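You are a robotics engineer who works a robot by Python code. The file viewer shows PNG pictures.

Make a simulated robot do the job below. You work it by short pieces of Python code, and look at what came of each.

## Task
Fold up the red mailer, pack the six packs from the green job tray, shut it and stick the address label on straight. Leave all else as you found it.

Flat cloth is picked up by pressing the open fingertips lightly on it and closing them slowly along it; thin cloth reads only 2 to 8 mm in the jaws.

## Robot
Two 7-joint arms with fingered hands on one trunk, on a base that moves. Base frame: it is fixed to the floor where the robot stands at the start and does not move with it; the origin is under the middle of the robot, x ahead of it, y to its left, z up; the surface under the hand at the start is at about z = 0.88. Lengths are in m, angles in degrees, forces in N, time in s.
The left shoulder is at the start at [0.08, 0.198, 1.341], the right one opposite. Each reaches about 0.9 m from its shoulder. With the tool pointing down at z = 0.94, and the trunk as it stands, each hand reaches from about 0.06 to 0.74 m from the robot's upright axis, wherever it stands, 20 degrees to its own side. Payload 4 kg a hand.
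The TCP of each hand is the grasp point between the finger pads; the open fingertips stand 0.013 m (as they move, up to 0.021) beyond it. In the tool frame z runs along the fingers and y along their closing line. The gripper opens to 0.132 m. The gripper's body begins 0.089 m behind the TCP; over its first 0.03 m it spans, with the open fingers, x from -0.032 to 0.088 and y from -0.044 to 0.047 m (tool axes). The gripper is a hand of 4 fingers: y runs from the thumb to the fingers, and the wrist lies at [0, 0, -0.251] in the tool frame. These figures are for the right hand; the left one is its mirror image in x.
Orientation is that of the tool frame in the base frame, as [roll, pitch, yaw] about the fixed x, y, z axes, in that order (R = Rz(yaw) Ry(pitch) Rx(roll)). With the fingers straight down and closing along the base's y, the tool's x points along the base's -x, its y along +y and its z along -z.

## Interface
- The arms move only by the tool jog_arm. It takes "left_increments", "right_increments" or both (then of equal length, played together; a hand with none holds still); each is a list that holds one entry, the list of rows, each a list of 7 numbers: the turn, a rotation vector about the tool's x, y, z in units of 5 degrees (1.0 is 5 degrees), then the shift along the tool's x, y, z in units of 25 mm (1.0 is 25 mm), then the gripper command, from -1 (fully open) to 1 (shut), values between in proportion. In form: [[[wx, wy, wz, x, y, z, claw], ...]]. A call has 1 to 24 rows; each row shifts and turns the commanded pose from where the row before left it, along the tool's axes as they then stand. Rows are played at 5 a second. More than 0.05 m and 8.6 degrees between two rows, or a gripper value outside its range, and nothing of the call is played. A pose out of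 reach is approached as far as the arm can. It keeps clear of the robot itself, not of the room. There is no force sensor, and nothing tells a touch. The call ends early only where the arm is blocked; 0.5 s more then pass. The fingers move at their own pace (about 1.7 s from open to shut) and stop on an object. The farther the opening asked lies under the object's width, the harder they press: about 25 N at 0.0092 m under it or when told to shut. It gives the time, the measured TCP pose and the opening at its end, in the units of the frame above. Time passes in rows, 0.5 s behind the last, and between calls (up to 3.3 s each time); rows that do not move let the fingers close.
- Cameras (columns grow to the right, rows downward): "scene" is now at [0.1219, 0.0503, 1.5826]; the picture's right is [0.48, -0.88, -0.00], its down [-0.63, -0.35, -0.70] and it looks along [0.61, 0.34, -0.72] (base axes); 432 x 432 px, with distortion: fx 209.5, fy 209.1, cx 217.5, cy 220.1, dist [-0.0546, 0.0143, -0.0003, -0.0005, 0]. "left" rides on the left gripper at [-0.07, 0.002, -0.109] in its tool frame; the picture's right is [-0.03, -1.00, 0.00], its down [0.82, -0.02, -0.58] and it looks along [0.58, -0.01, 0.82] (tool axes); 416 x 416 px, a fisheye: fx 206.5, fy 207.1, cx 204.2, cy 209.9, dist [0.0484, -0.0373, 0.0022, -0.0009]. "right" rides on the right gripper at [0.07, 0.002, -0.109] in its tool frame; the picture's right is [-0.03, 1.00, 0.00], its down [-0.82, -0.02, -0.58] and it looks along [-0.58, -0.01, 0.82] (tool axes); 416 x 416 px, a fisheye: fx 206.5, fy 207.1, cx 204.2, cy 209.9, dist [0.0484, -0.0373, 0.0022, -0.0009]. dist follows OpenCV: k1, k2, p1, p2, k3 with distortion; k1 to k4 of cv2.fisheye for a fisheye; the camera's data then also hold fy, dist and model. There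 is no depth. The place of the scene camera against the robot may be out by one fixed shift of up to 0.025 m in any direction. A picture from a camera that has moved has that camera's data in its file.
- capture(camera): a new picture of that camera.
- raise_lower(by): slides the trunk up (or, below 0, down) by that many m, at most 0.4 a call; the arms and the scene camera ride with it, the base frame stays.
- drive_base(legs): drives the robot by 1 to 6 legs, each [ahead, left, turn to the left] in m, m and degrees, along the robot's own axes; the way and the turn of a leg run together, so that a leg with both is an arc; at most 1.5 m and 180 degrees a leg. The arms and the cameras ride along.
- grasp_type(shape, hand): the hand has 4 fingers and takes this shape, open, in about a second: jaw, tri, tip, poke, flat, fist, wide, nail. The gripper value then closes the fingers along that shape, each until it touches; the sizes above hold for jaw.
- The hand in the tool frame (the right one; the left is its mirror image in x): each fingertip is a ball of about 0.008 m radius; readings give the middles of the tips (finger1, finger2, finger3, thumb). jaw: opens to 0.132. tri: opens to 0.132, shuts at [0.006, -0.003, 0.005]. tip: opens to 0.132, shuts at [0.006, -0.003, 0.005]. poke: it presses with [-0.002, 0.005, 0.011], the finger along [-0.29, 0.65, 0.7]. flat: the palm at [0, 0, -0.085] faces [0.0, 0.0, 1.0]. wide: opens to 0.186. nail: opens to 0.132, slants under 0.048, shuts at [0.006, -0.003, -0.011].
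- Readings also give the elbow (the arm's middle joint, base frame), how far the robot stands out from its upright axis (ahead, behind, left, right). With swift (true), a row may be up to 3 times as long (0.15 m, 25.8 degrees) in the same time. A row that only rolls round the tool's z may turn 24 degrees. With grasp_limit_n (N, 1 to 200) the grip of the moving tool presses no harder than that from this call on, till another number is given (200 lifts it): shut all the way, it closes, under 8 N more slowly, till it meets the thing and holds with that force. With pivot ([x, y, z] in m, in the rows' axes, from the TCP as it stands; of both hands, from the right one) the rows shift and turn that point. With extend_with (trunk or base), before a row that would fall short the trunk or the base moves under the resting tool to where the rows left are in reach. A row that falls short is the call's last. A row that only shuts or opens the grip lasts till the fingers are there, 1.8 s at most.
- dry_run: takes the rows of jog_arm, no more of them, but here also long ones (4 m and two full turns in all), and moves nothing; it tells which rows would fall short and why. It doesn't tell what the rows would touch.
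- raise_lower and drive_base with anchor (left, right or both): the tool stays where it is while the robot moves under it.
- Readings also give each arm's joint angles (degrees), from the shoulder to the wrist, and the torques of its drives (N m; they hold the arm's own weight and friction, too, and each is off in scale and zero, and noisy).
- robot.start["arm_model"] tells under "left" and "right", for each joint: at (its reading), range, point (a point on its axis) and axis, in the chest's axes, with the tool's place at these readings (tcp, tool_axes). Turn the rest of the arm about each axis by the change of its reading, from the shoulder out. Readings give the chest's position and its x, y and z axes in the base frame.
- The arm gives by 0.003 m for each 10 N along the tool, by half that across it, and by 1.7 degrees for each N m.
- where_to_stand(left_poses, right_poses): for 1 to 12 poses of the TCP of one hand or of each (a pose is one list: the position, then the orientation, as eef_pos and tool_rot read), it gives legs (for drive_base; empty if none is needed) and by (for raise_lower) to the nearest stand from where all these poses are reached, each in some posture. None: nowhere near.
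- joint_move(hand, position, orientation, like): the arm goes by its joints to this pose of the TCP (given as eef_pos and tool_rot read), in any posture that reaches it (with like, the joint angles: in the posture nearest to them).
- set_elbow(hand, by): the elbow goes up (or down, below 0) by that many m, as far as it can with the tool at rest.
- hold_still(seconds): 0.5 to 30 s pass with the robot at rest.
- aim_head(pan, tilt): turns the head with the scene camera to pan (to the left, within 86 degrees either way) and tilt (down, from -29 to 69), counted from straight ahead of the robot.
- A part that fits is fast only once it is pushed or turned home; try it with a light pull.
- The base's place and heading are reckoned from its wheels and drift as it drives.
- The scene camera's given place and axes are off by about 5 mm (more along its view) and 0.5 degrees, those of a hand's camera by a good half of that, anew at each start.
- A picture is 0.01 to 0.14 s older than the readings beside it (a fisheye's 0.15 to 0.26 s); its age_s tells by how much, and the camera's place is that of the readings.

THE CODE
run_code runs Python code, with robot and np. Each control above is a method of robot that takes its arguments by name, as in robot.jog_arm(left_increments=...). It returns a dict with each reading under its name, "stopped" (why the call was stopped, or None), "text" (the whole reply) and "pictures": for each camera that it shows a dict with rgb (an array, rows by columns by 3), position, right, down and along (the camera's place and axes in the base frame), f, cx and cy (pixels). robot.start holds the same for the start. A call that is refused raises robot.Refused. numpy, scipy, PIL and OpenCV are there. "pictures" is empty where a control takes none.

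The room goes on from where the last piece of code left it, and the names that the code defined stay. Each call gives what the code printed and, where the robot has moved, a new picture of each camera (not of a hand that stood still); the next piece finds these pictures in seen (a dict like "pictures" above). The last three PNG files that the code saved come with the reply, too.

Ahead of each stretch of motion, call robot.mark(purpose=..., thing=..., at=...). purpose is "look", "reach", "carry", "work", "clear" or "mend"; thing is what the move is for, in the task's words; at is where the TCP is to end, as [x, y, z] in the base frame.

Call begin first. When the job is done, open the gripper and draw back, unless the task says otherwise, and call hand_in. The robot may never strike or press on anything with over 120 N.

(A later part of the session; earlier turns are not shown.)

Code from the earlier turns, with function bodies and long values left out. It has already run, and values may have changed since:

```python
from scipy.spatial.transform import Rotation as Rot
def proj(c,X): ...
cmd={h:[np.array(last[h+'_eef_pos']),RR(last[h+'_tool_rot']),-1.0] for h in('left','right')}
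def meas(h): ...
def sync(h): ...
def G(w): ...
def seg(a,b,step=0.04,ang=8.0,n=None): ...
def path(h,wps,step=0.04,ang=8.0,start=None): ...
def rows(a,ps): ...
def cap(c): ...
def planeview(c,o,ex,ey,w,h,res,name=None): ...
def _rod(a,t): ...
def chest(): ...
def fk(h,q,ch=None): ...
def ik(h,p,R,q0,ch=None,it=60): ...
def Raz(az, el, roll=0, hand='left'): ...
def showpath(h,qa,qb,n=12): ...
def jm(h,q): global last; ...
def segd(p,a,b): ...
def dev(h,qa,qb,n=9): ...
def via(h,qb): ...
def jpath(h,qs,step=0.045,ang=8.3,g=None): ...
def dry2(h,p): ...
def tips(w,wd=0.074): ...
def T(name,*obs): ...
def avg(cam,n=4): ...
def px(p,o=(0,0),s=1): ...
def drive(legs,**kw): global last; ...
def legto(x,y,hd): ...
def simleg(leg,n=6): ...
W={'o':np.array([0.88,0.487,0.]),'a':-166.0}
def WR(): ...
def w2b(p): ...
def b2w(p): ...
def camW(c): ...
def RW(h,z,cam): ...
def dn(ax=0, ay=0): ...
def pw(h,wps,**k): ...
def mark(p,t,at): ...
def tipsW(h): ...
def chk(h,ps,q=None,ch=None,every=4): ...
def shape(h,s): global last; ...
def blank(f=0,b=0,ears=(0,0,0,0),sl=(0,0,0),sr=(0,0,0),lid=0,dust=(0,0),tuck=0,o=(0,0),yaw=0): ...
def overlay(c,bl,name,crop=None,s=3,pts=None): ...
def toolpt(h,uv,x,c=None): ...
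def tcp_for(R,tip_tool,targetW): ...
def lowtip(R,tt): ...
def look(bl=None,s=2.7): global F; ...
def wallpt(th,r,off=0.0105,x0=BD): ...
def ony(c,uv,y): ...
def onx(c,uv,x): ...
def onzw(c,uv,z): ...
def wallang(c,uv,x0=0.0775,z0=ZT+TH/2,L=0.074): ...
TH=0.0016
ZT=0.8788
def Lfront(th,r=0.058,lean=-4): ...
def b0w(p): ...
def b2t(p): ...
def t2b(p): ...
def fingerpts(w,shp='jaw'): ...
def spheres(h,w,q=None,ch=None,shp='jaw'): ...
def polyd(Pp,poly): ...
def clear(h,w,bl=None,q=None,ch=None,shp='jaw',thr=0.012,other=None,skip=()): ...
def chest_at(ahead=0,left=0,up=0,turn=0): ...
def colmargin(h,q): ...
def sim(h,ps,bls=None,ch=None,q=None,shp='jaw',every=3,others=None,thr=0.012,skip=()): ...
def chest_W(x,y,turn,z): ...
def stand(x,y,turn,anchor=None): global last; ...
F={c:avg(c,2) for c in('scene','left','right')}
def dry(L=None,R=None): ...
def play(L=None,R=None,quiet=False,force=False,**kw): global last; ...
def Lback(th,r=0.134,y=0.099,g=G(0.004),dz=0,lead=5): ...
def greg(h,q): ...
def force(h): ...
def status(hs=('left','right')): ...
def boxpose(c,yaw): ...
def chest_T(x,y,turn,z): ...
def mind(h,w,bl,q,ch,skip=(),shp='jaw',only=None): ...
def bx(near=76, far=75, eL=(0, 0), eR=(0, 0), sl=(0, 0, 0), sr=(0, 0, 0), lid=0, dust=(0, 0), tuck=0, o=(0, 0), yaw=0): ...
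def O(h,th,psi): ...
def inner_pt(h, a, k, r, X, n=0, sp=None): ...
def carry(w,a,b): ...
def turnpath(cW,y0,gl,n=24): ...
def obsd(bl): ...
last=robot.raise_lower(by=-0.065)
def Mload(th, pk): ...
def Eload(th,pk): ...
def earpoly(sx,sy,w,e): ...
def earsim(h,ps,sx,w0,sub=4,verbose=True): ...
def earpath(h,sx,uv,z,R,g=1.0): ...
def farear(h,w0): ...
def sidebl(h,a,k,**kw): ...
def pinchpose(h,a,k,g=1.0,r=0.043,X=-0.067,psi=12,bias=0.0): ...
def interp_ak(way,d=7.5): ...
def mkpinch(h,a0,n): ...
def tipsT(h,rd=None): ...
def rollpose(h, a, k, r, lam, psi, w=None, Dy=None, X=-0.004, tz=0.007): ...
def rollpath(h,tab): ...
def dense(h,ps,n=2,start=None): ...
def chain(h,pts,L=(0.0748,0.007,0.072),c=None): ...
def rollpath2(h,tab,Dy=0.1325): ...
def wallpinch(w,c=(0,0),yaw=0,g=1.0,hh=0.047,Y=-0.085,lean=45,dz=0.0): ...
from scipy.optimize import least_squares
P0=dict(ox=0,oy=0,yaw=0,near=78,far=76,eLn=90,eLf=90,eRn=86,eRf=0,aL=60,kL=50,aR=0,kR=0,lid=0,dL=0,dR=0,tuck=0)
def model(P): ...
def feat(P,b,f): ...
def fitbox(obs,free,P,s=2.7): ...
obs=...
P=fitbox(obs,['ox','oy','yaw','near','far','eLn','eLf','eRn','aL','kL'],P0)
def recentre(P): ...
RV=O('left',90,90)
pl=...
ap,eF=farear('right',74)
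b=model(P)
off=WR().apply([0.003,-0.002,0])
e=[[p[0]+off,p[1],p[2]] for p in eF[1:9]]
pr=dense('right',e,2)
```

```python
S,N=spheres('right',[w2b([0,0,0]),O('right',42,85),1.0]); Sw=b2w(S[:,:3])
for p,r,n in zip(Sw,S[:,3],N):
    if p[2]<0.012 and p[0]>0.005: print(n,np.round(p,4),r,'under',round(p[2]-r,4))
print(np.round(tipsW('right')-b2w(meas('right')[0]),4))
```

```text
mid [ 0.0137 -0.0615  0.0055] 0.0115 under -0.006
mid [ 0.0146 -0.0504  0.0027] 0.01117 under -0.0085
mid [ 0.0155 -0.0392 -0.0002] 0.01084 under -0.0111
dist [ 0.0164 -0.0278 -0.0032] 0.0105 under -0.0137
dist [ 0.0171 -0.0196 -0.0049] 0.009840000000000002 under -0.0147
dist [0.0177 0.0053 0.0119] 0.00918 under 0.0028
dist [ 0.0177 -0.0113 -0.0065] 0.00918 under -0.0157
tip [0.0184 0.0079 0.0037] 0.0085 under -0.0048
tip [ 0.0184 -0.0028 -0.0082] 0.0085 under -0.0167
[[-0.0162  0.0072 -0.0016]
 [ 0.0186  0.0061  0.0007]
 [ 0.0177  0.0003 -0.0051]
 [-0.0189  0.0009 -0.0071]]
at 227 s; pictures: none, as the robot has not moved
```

```python
R0=O('right',42,85)
pr=pw('right',[([0.05,-0.083,0.945],R0,1.0,{'n':2}),([0.056,-0.098,0.985],R0,None,{'n':2}),([0.058,-0.106,0.982],R0,None,{'n':1}),([0.048,-0.106,0.973],R0,None,{'n':2}),([0.036,-0.106,0.965],R0,None,{'n':2}),([0.036,-0.106,0.965],R0,None,{'n':1}),([0.036,-0.11,0.985],O('right',48,86),None,{'n':2}),([0.003,-0.122,0.99],O('right',88,90),G(0.045),{'n':6})])
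sim('right',pr,bx(75,72,eL=(90,90),eR=(88,88),sl=(53,26,26)),every=4,others=[spheres('left',cmd['left'],np.array(last['left_joint angles']))[0]])
mark('work','back wall of the mailer',b2w(pr[-1][0]))
play(R=pr)
P.update(eRf=88,far=75); look(model(P))
```

```text
r 0 [ 0.052 -0.079  0.928] [   3    7   46   44   84 -111  -49]   mid-backearL -8
r 1 [ 0.05  -0.083  0.945] [   3    6   48   45   86 -114  -46]   mid-backearL -10
r 2 [ 0.053 -0.09   0.965] [   4    7   51   45   88 -117  -44]   dist-backearL -5
r 3 [ 0.056 -0.098  0.985] [   5    7   53   44   90 -120  -41]   dist-backearL 11
r 4 [ 0.058 -0.106  0.982] [   6    8   52   43   90 -121  -42]   dist-backearL 7
r 5 [ 0.053 -0.106  0.978] [   6    7   53   44   90 -121  -42]   dist-backearL 3
r 6 [ 0.048 -0.106  0.973] [   6    5   53   45   90 -121  -42]   dist-backearL 0
r 7 [ 0.042 -0.106  0.969] [   6    4   54   46   90 -121  -42]   dist-backearL -4
r 8 [ 0.036 -0.106  0.965] [   6    2   54   47   90 -121  -42]   dist-backearL -6
r 9 [ 0.036 -0.106  0.965] [   6    2   54   47   90 -121  -42]   dist-backearL -6
r 10 [ 0.036 -0.108  0.975] [   5    2   56   47   89 -123  -39]   dist-backearL 0
r 11 [ 0.036 -0.11   0.985] [   4    3   58   46   88 -126  -36]   dist-backearL 10
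r 12 [ 0.031 -0.112  0.986] [   2    2   61   47   84 -130  -31]   tip-backearL 8
r 13 [ 0.025 -0.114  0.987] [  -1    2   64   47   79 -134  -27]   tip-backearL 9
r 16 [ 0.008 -0.12   0.989] [ -10    2   69   43   68 -146  -16]   
r 17 [ 0.003 -0.122  0.99 ] [ -14    3   70   41   64 -150  -12]   
right W [-1.000e-04 -1.223e-01  9.896e-01] err [-3.1 -0.3 -0.4] rot [ 0.   0.1 -0. ] w 0.0458 q [ -14    1   73   40   64 -150  -12] pushes [ 1.   0.1 -0.3]
t 232.1 chestW [-0.536 -0.054  1.33 ] stopped None
at 232 s; pictures: scene, right, a.png, b.png, c.png
```

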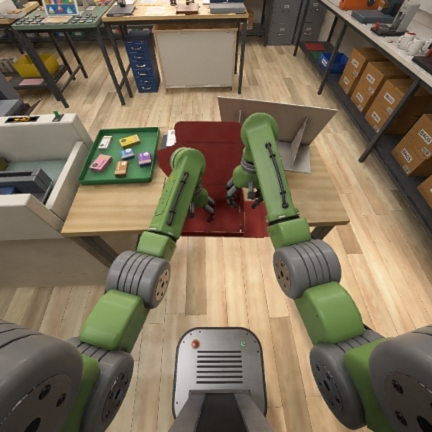

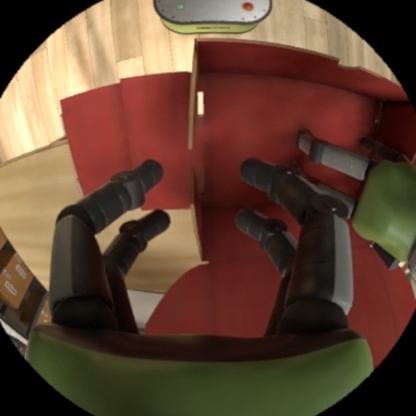

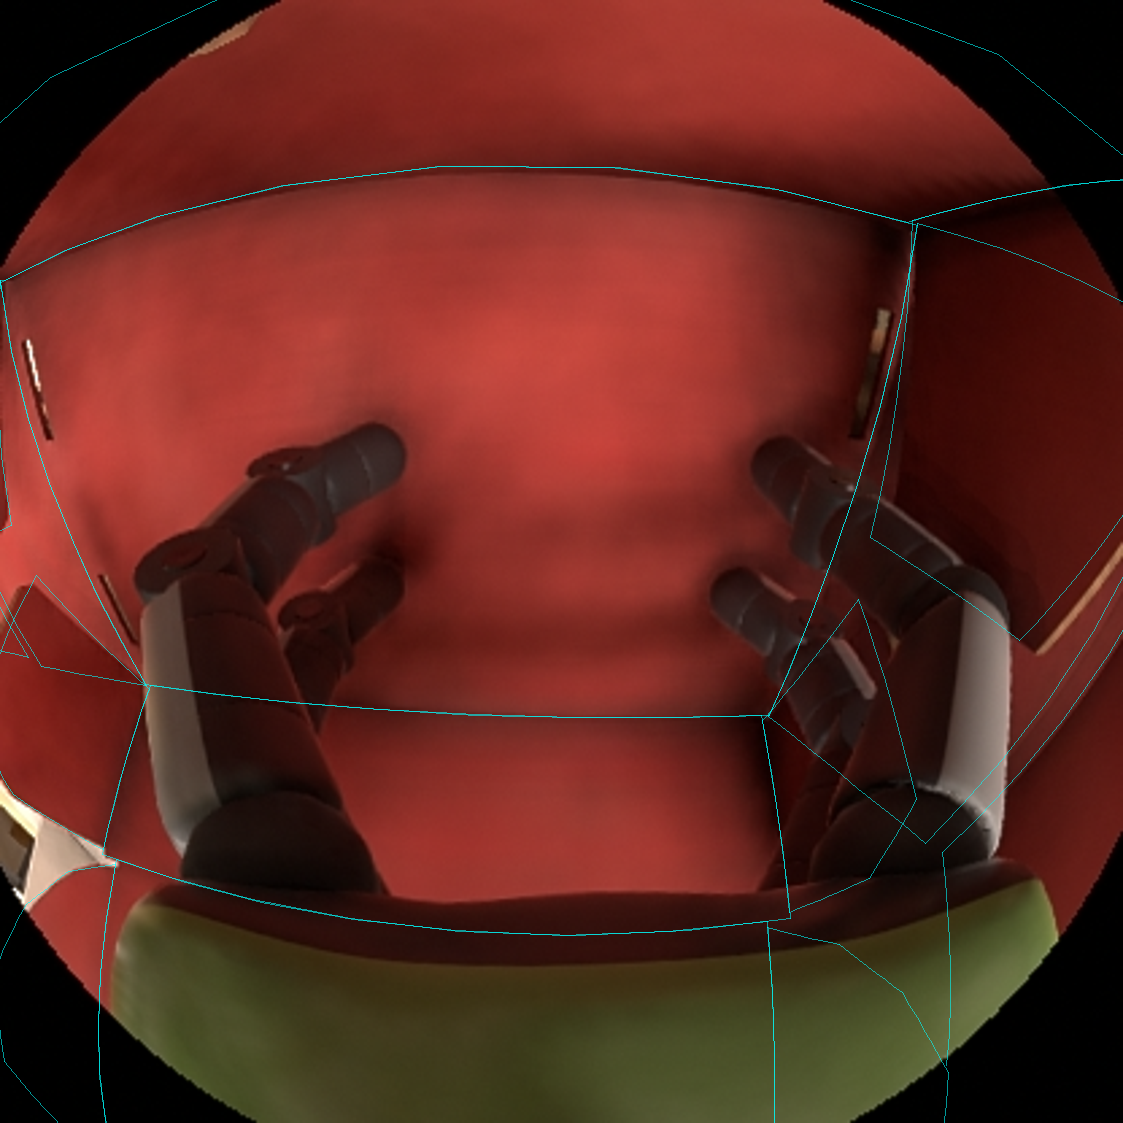

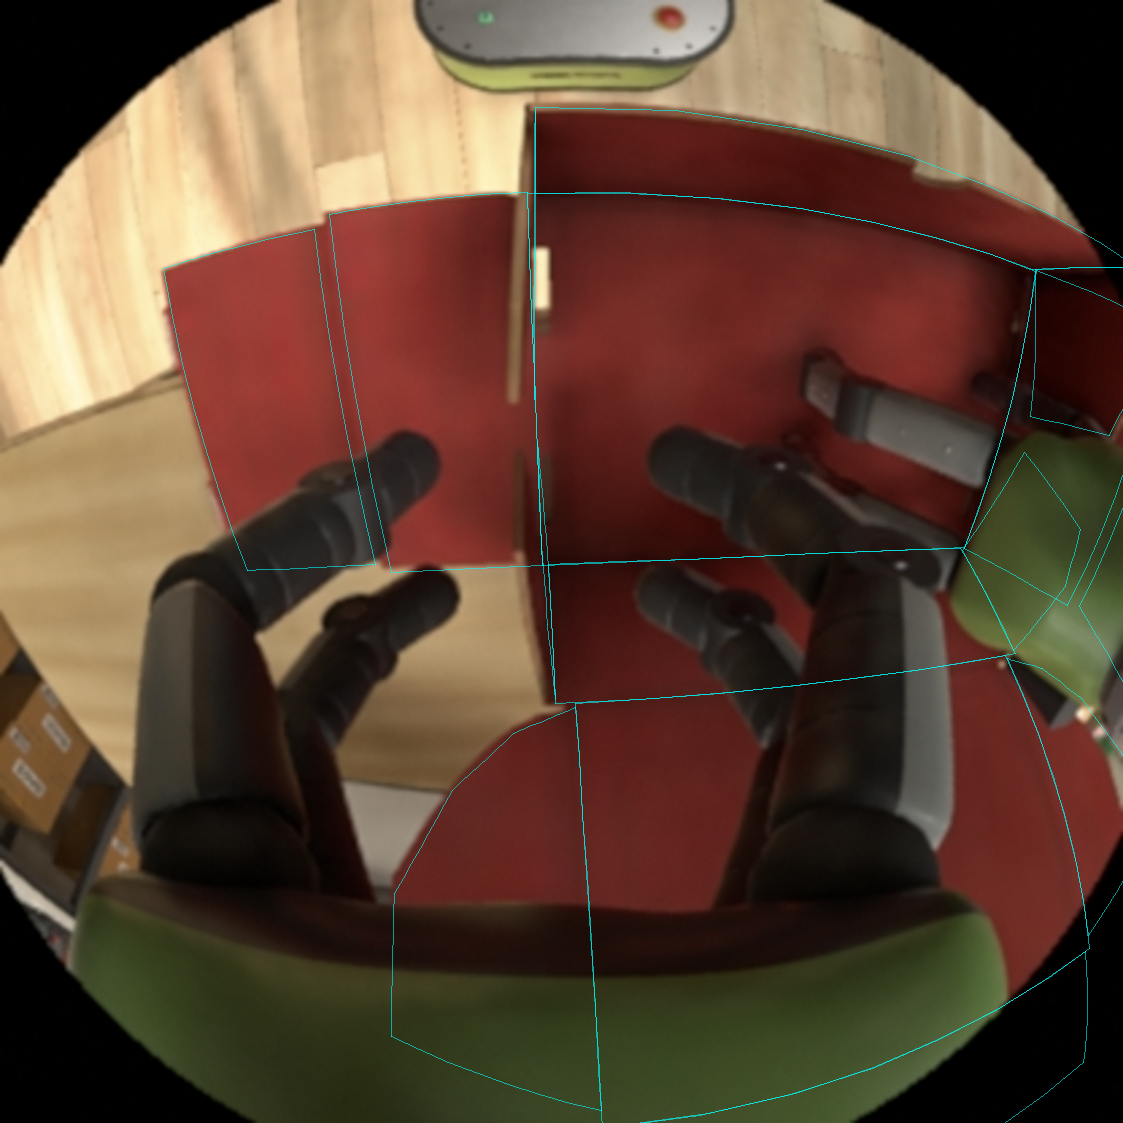

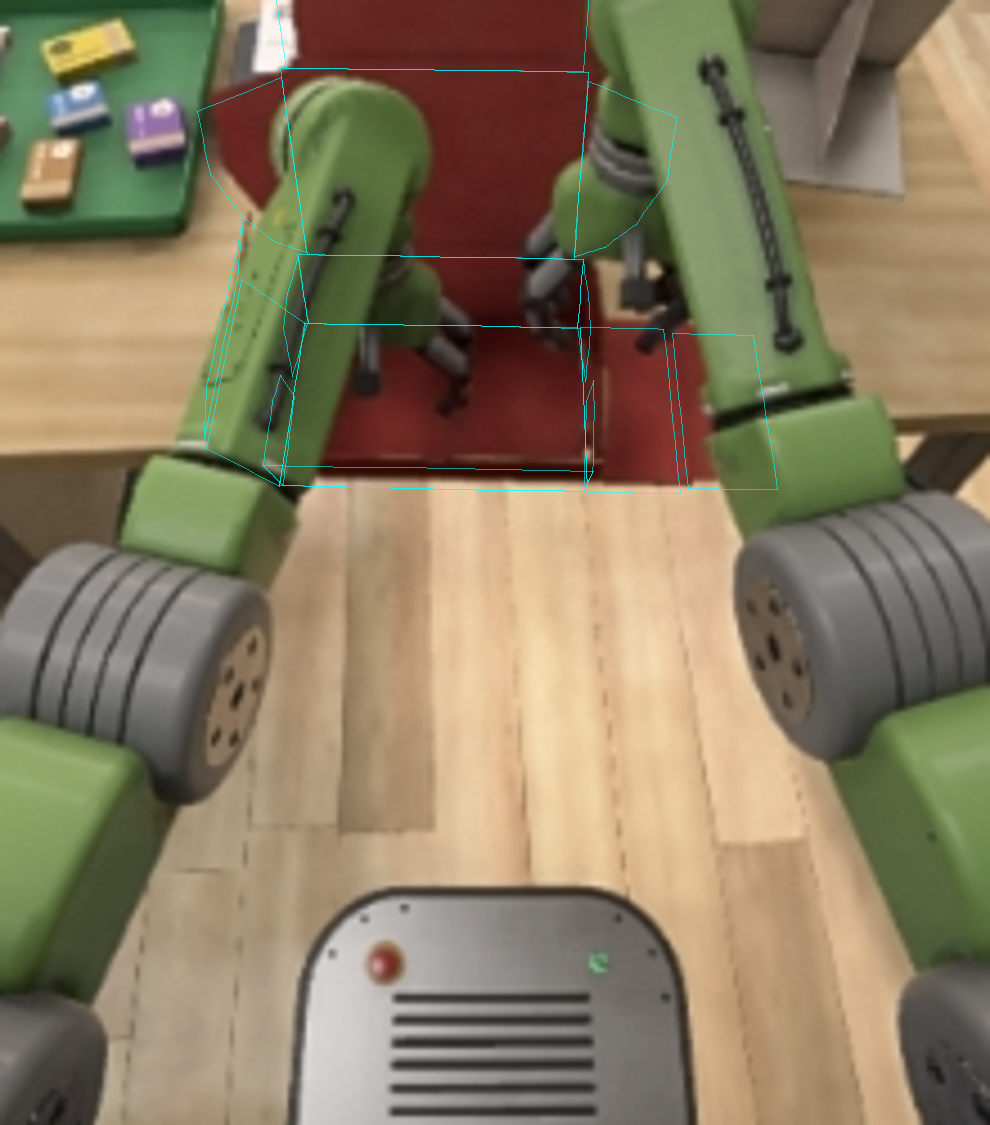

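```python
P.update(ox=0.003,oy=-0.003); recentre(P)
RVr=O('right',90,90)
pr=pw('right',[([0.0,-0.1205,0.955],RVr,G(0.035),{'n':2}),([0.0,-0.1205,0.92],RVr,G(0.02),{'n':3})])
mark('reach','right ears of the mailer',b2w(pr[-1][0]))
play(R=pr); print(np.round(tipsW('right'),4))
look(model(P))
```

```text
right W [-0.0017 -0.121   0.922 ] err [-1.7 -0.5  2. ] rot [-0.2 -0.1 -0.1] w 0.0176 q [ -14    1   62   45   51 -137  -23] pushes [ 0.4 -0.3 -1.1]
t 233.7 chestW [-0.54  -0.052  1.33 ] stopped None
[[-0.0203 -0.1077  0.9175]
 [ 0.0162 -0.1077  0.918 ]
 [ 0.0168 -0.1337  0.9182]
 [-0.0205 -0.1355  0.9187]]
at 234 s; pictures: scene, right, a.png, b.png, c.png
```

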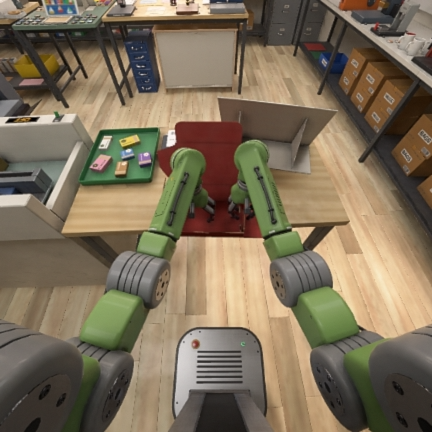

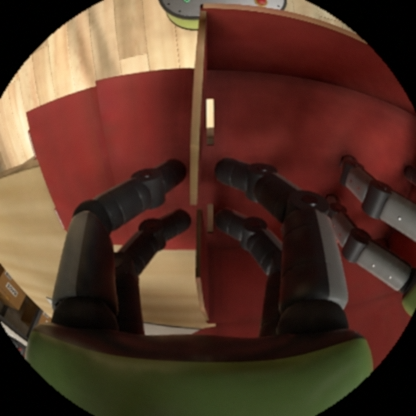

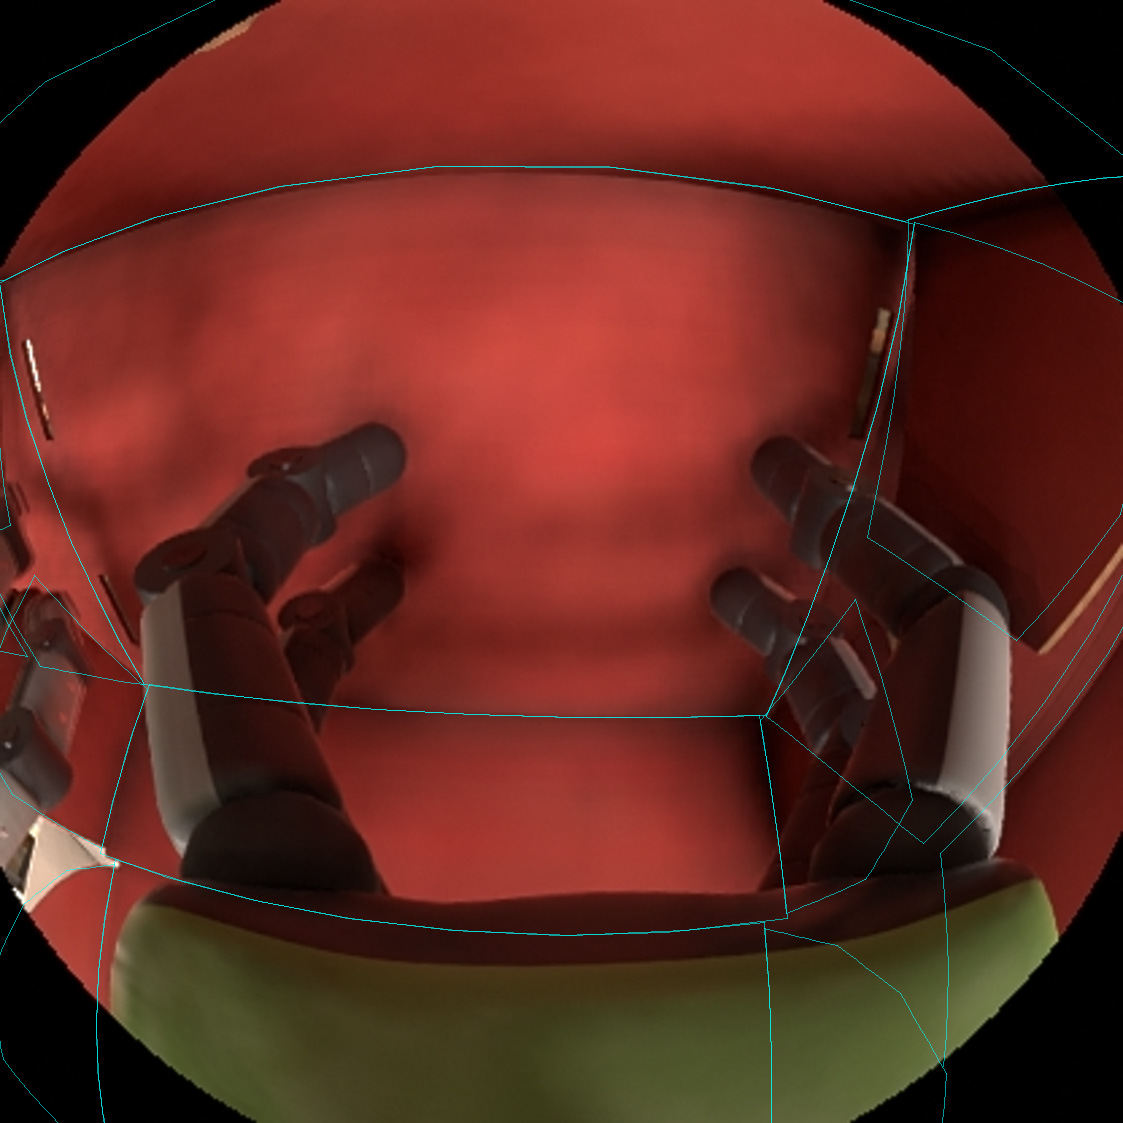

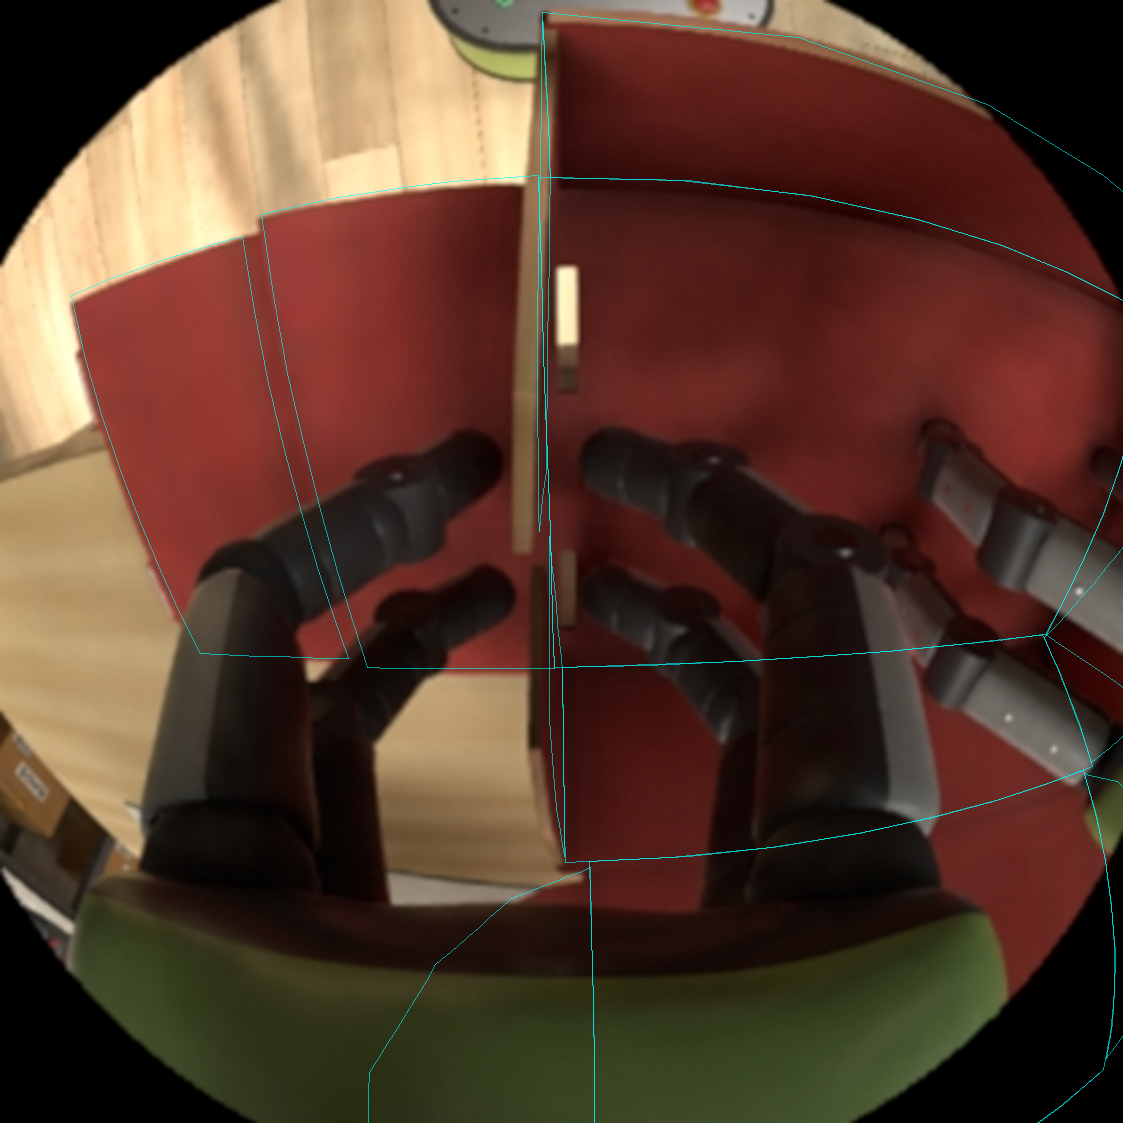

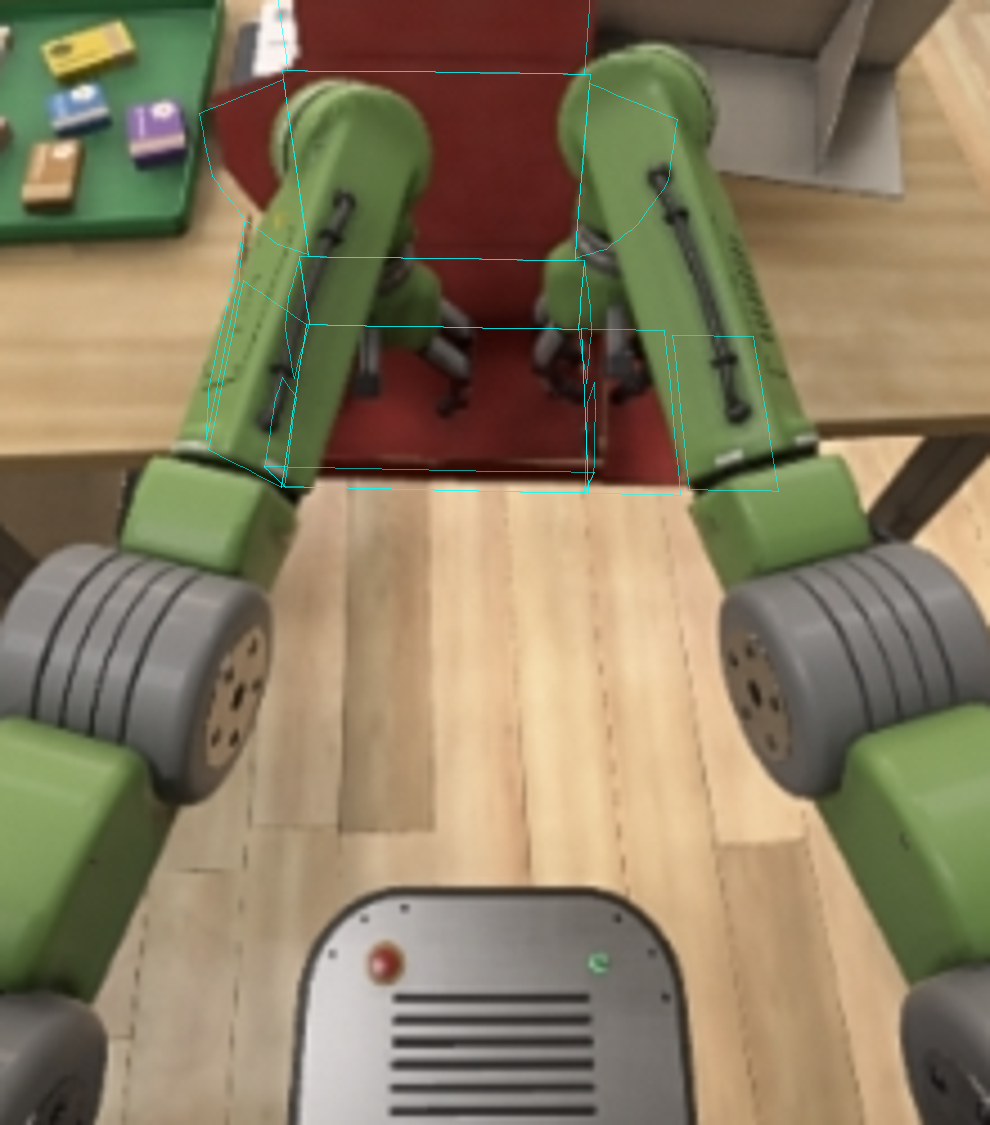

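```python
pr=pw('right',[([0.0037,-0.1205,0.919],RVr,G(0.01),{'n':1}),(None,None,1.0,{'n':1}),(None,None,1.0,{'n':2}),([0.0037,-0.1205,0.8935],RVr,1.0,{'n':7})])
mark('work','front and back walls of the mailer',b2w(pr[-1][0]))
play(R=pr); print(np.round(tipsW('right'),4))
P.update(ox=0.002,near=90,far=90,eRn=90,eRf=90); look(model(P))
```

```text
right W [ 9.000e-04 -1.202e-01  9.102e-01] err [-2.8  0.3 16.7] rot [-0.1 -1.  -0.2] w 0.0019 q [ -14    2   58   46   48 -133  -26] pushes [  8.9   1.  -30.1]
t 237.1 chestW [-0.543 -0.051  1.33 ] stopped None
[[-0.017  -0.1142  0.9056]
 [ 0.0181 -0.1156  0.9072]
 [ 0.0187 -0.127   0.9068]
 [-0.0165 -0.1258  0.9054]]
at 237 s; pictures: scene, right, a.png, b.png, c.png
```

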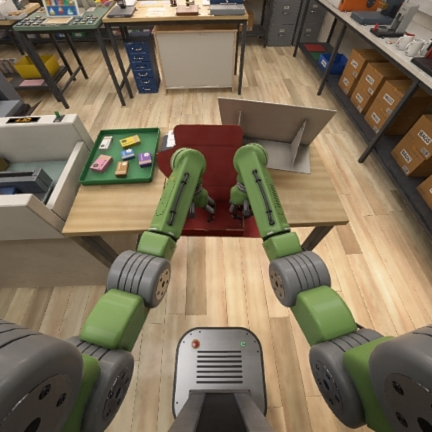

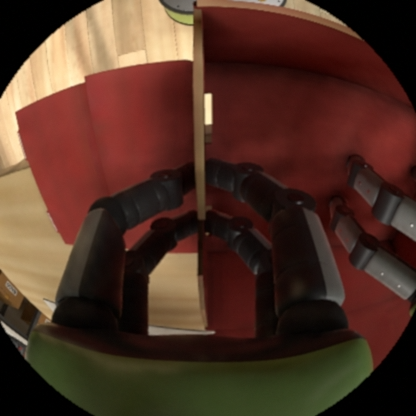

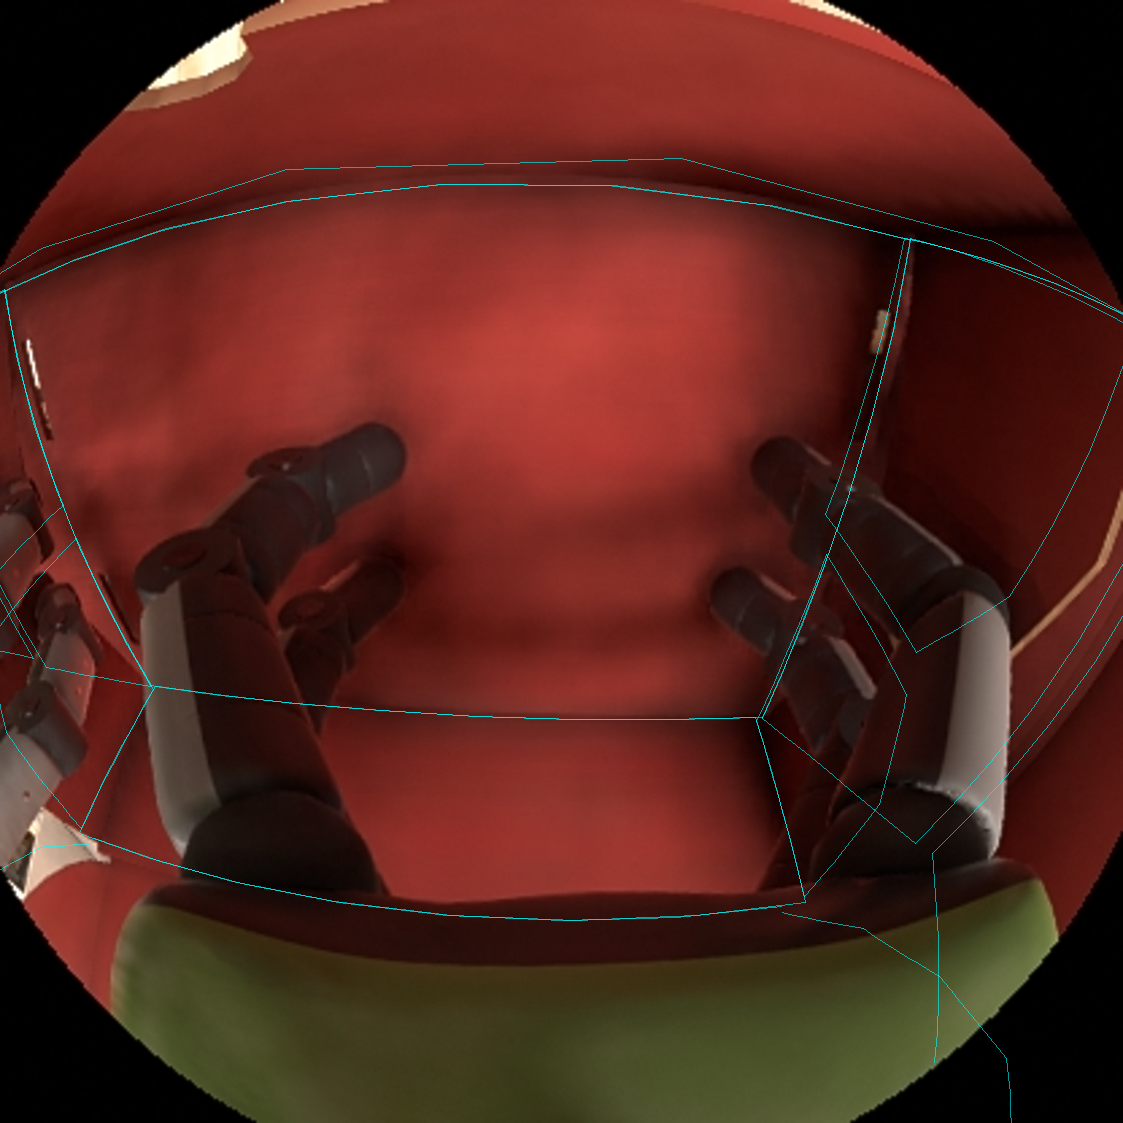

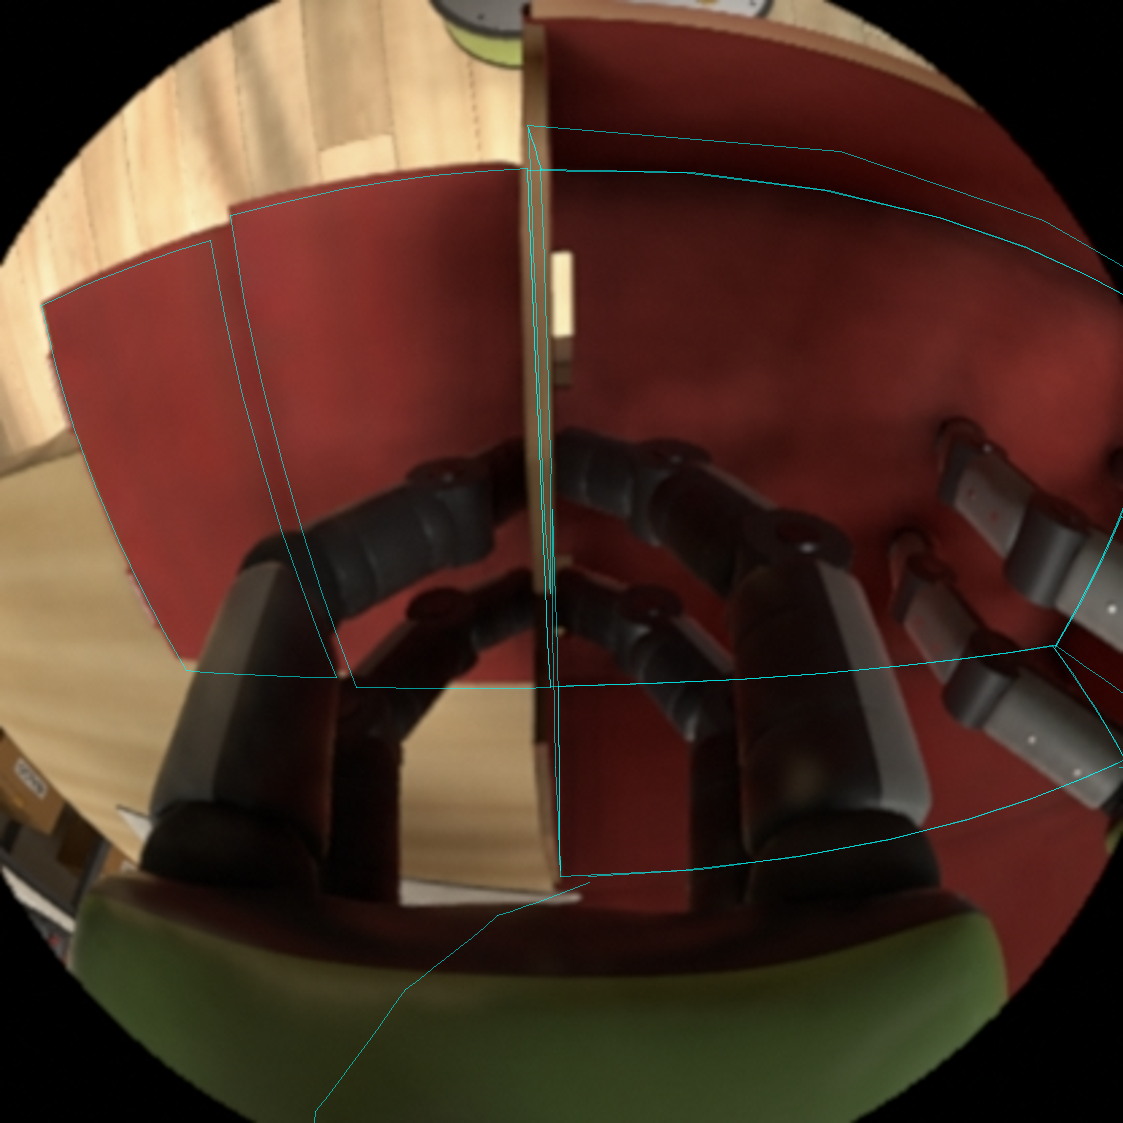

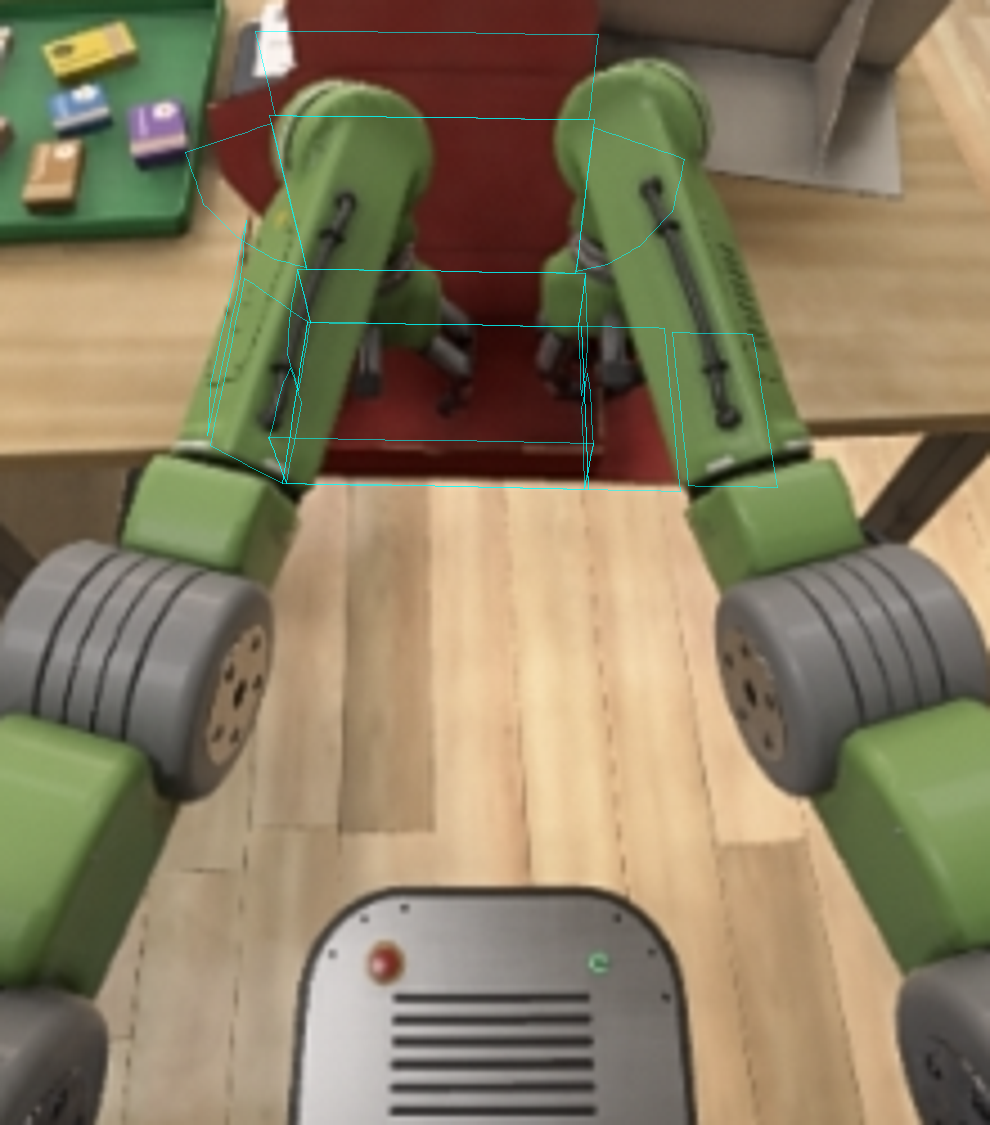

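```python
pr=[list(cmd['right'])]*5
play(R=pr,grasp_limit_n=10); print(np.round(tipsW('right'),4))
P.update(ox=0.0,oy=0.001); look(model(P))
```

```text
right W [ 8.000e-04 -1.217e-01  8.990e-01] err [-2.9 -1.2  5.5] rot [-0.2 -0.4 -0.1] w 0.0009 q [ -14    2   57   46   48 -132  -26] pushes [ 3.9  0.6 -8.6]
t 238.4 chestW [-0.54  -0.05   1.331] stopped None
[[-0.0168 -0.1153  0.8951]
 [ 0.0188 -0.1162  0.8944]
 [ 0.0186 -0.1285  0.8954]
 [-0.0165 -0.1282  0.8951]]
at 238 s; pictures: scene, right, a.png, b.png, c.png
```

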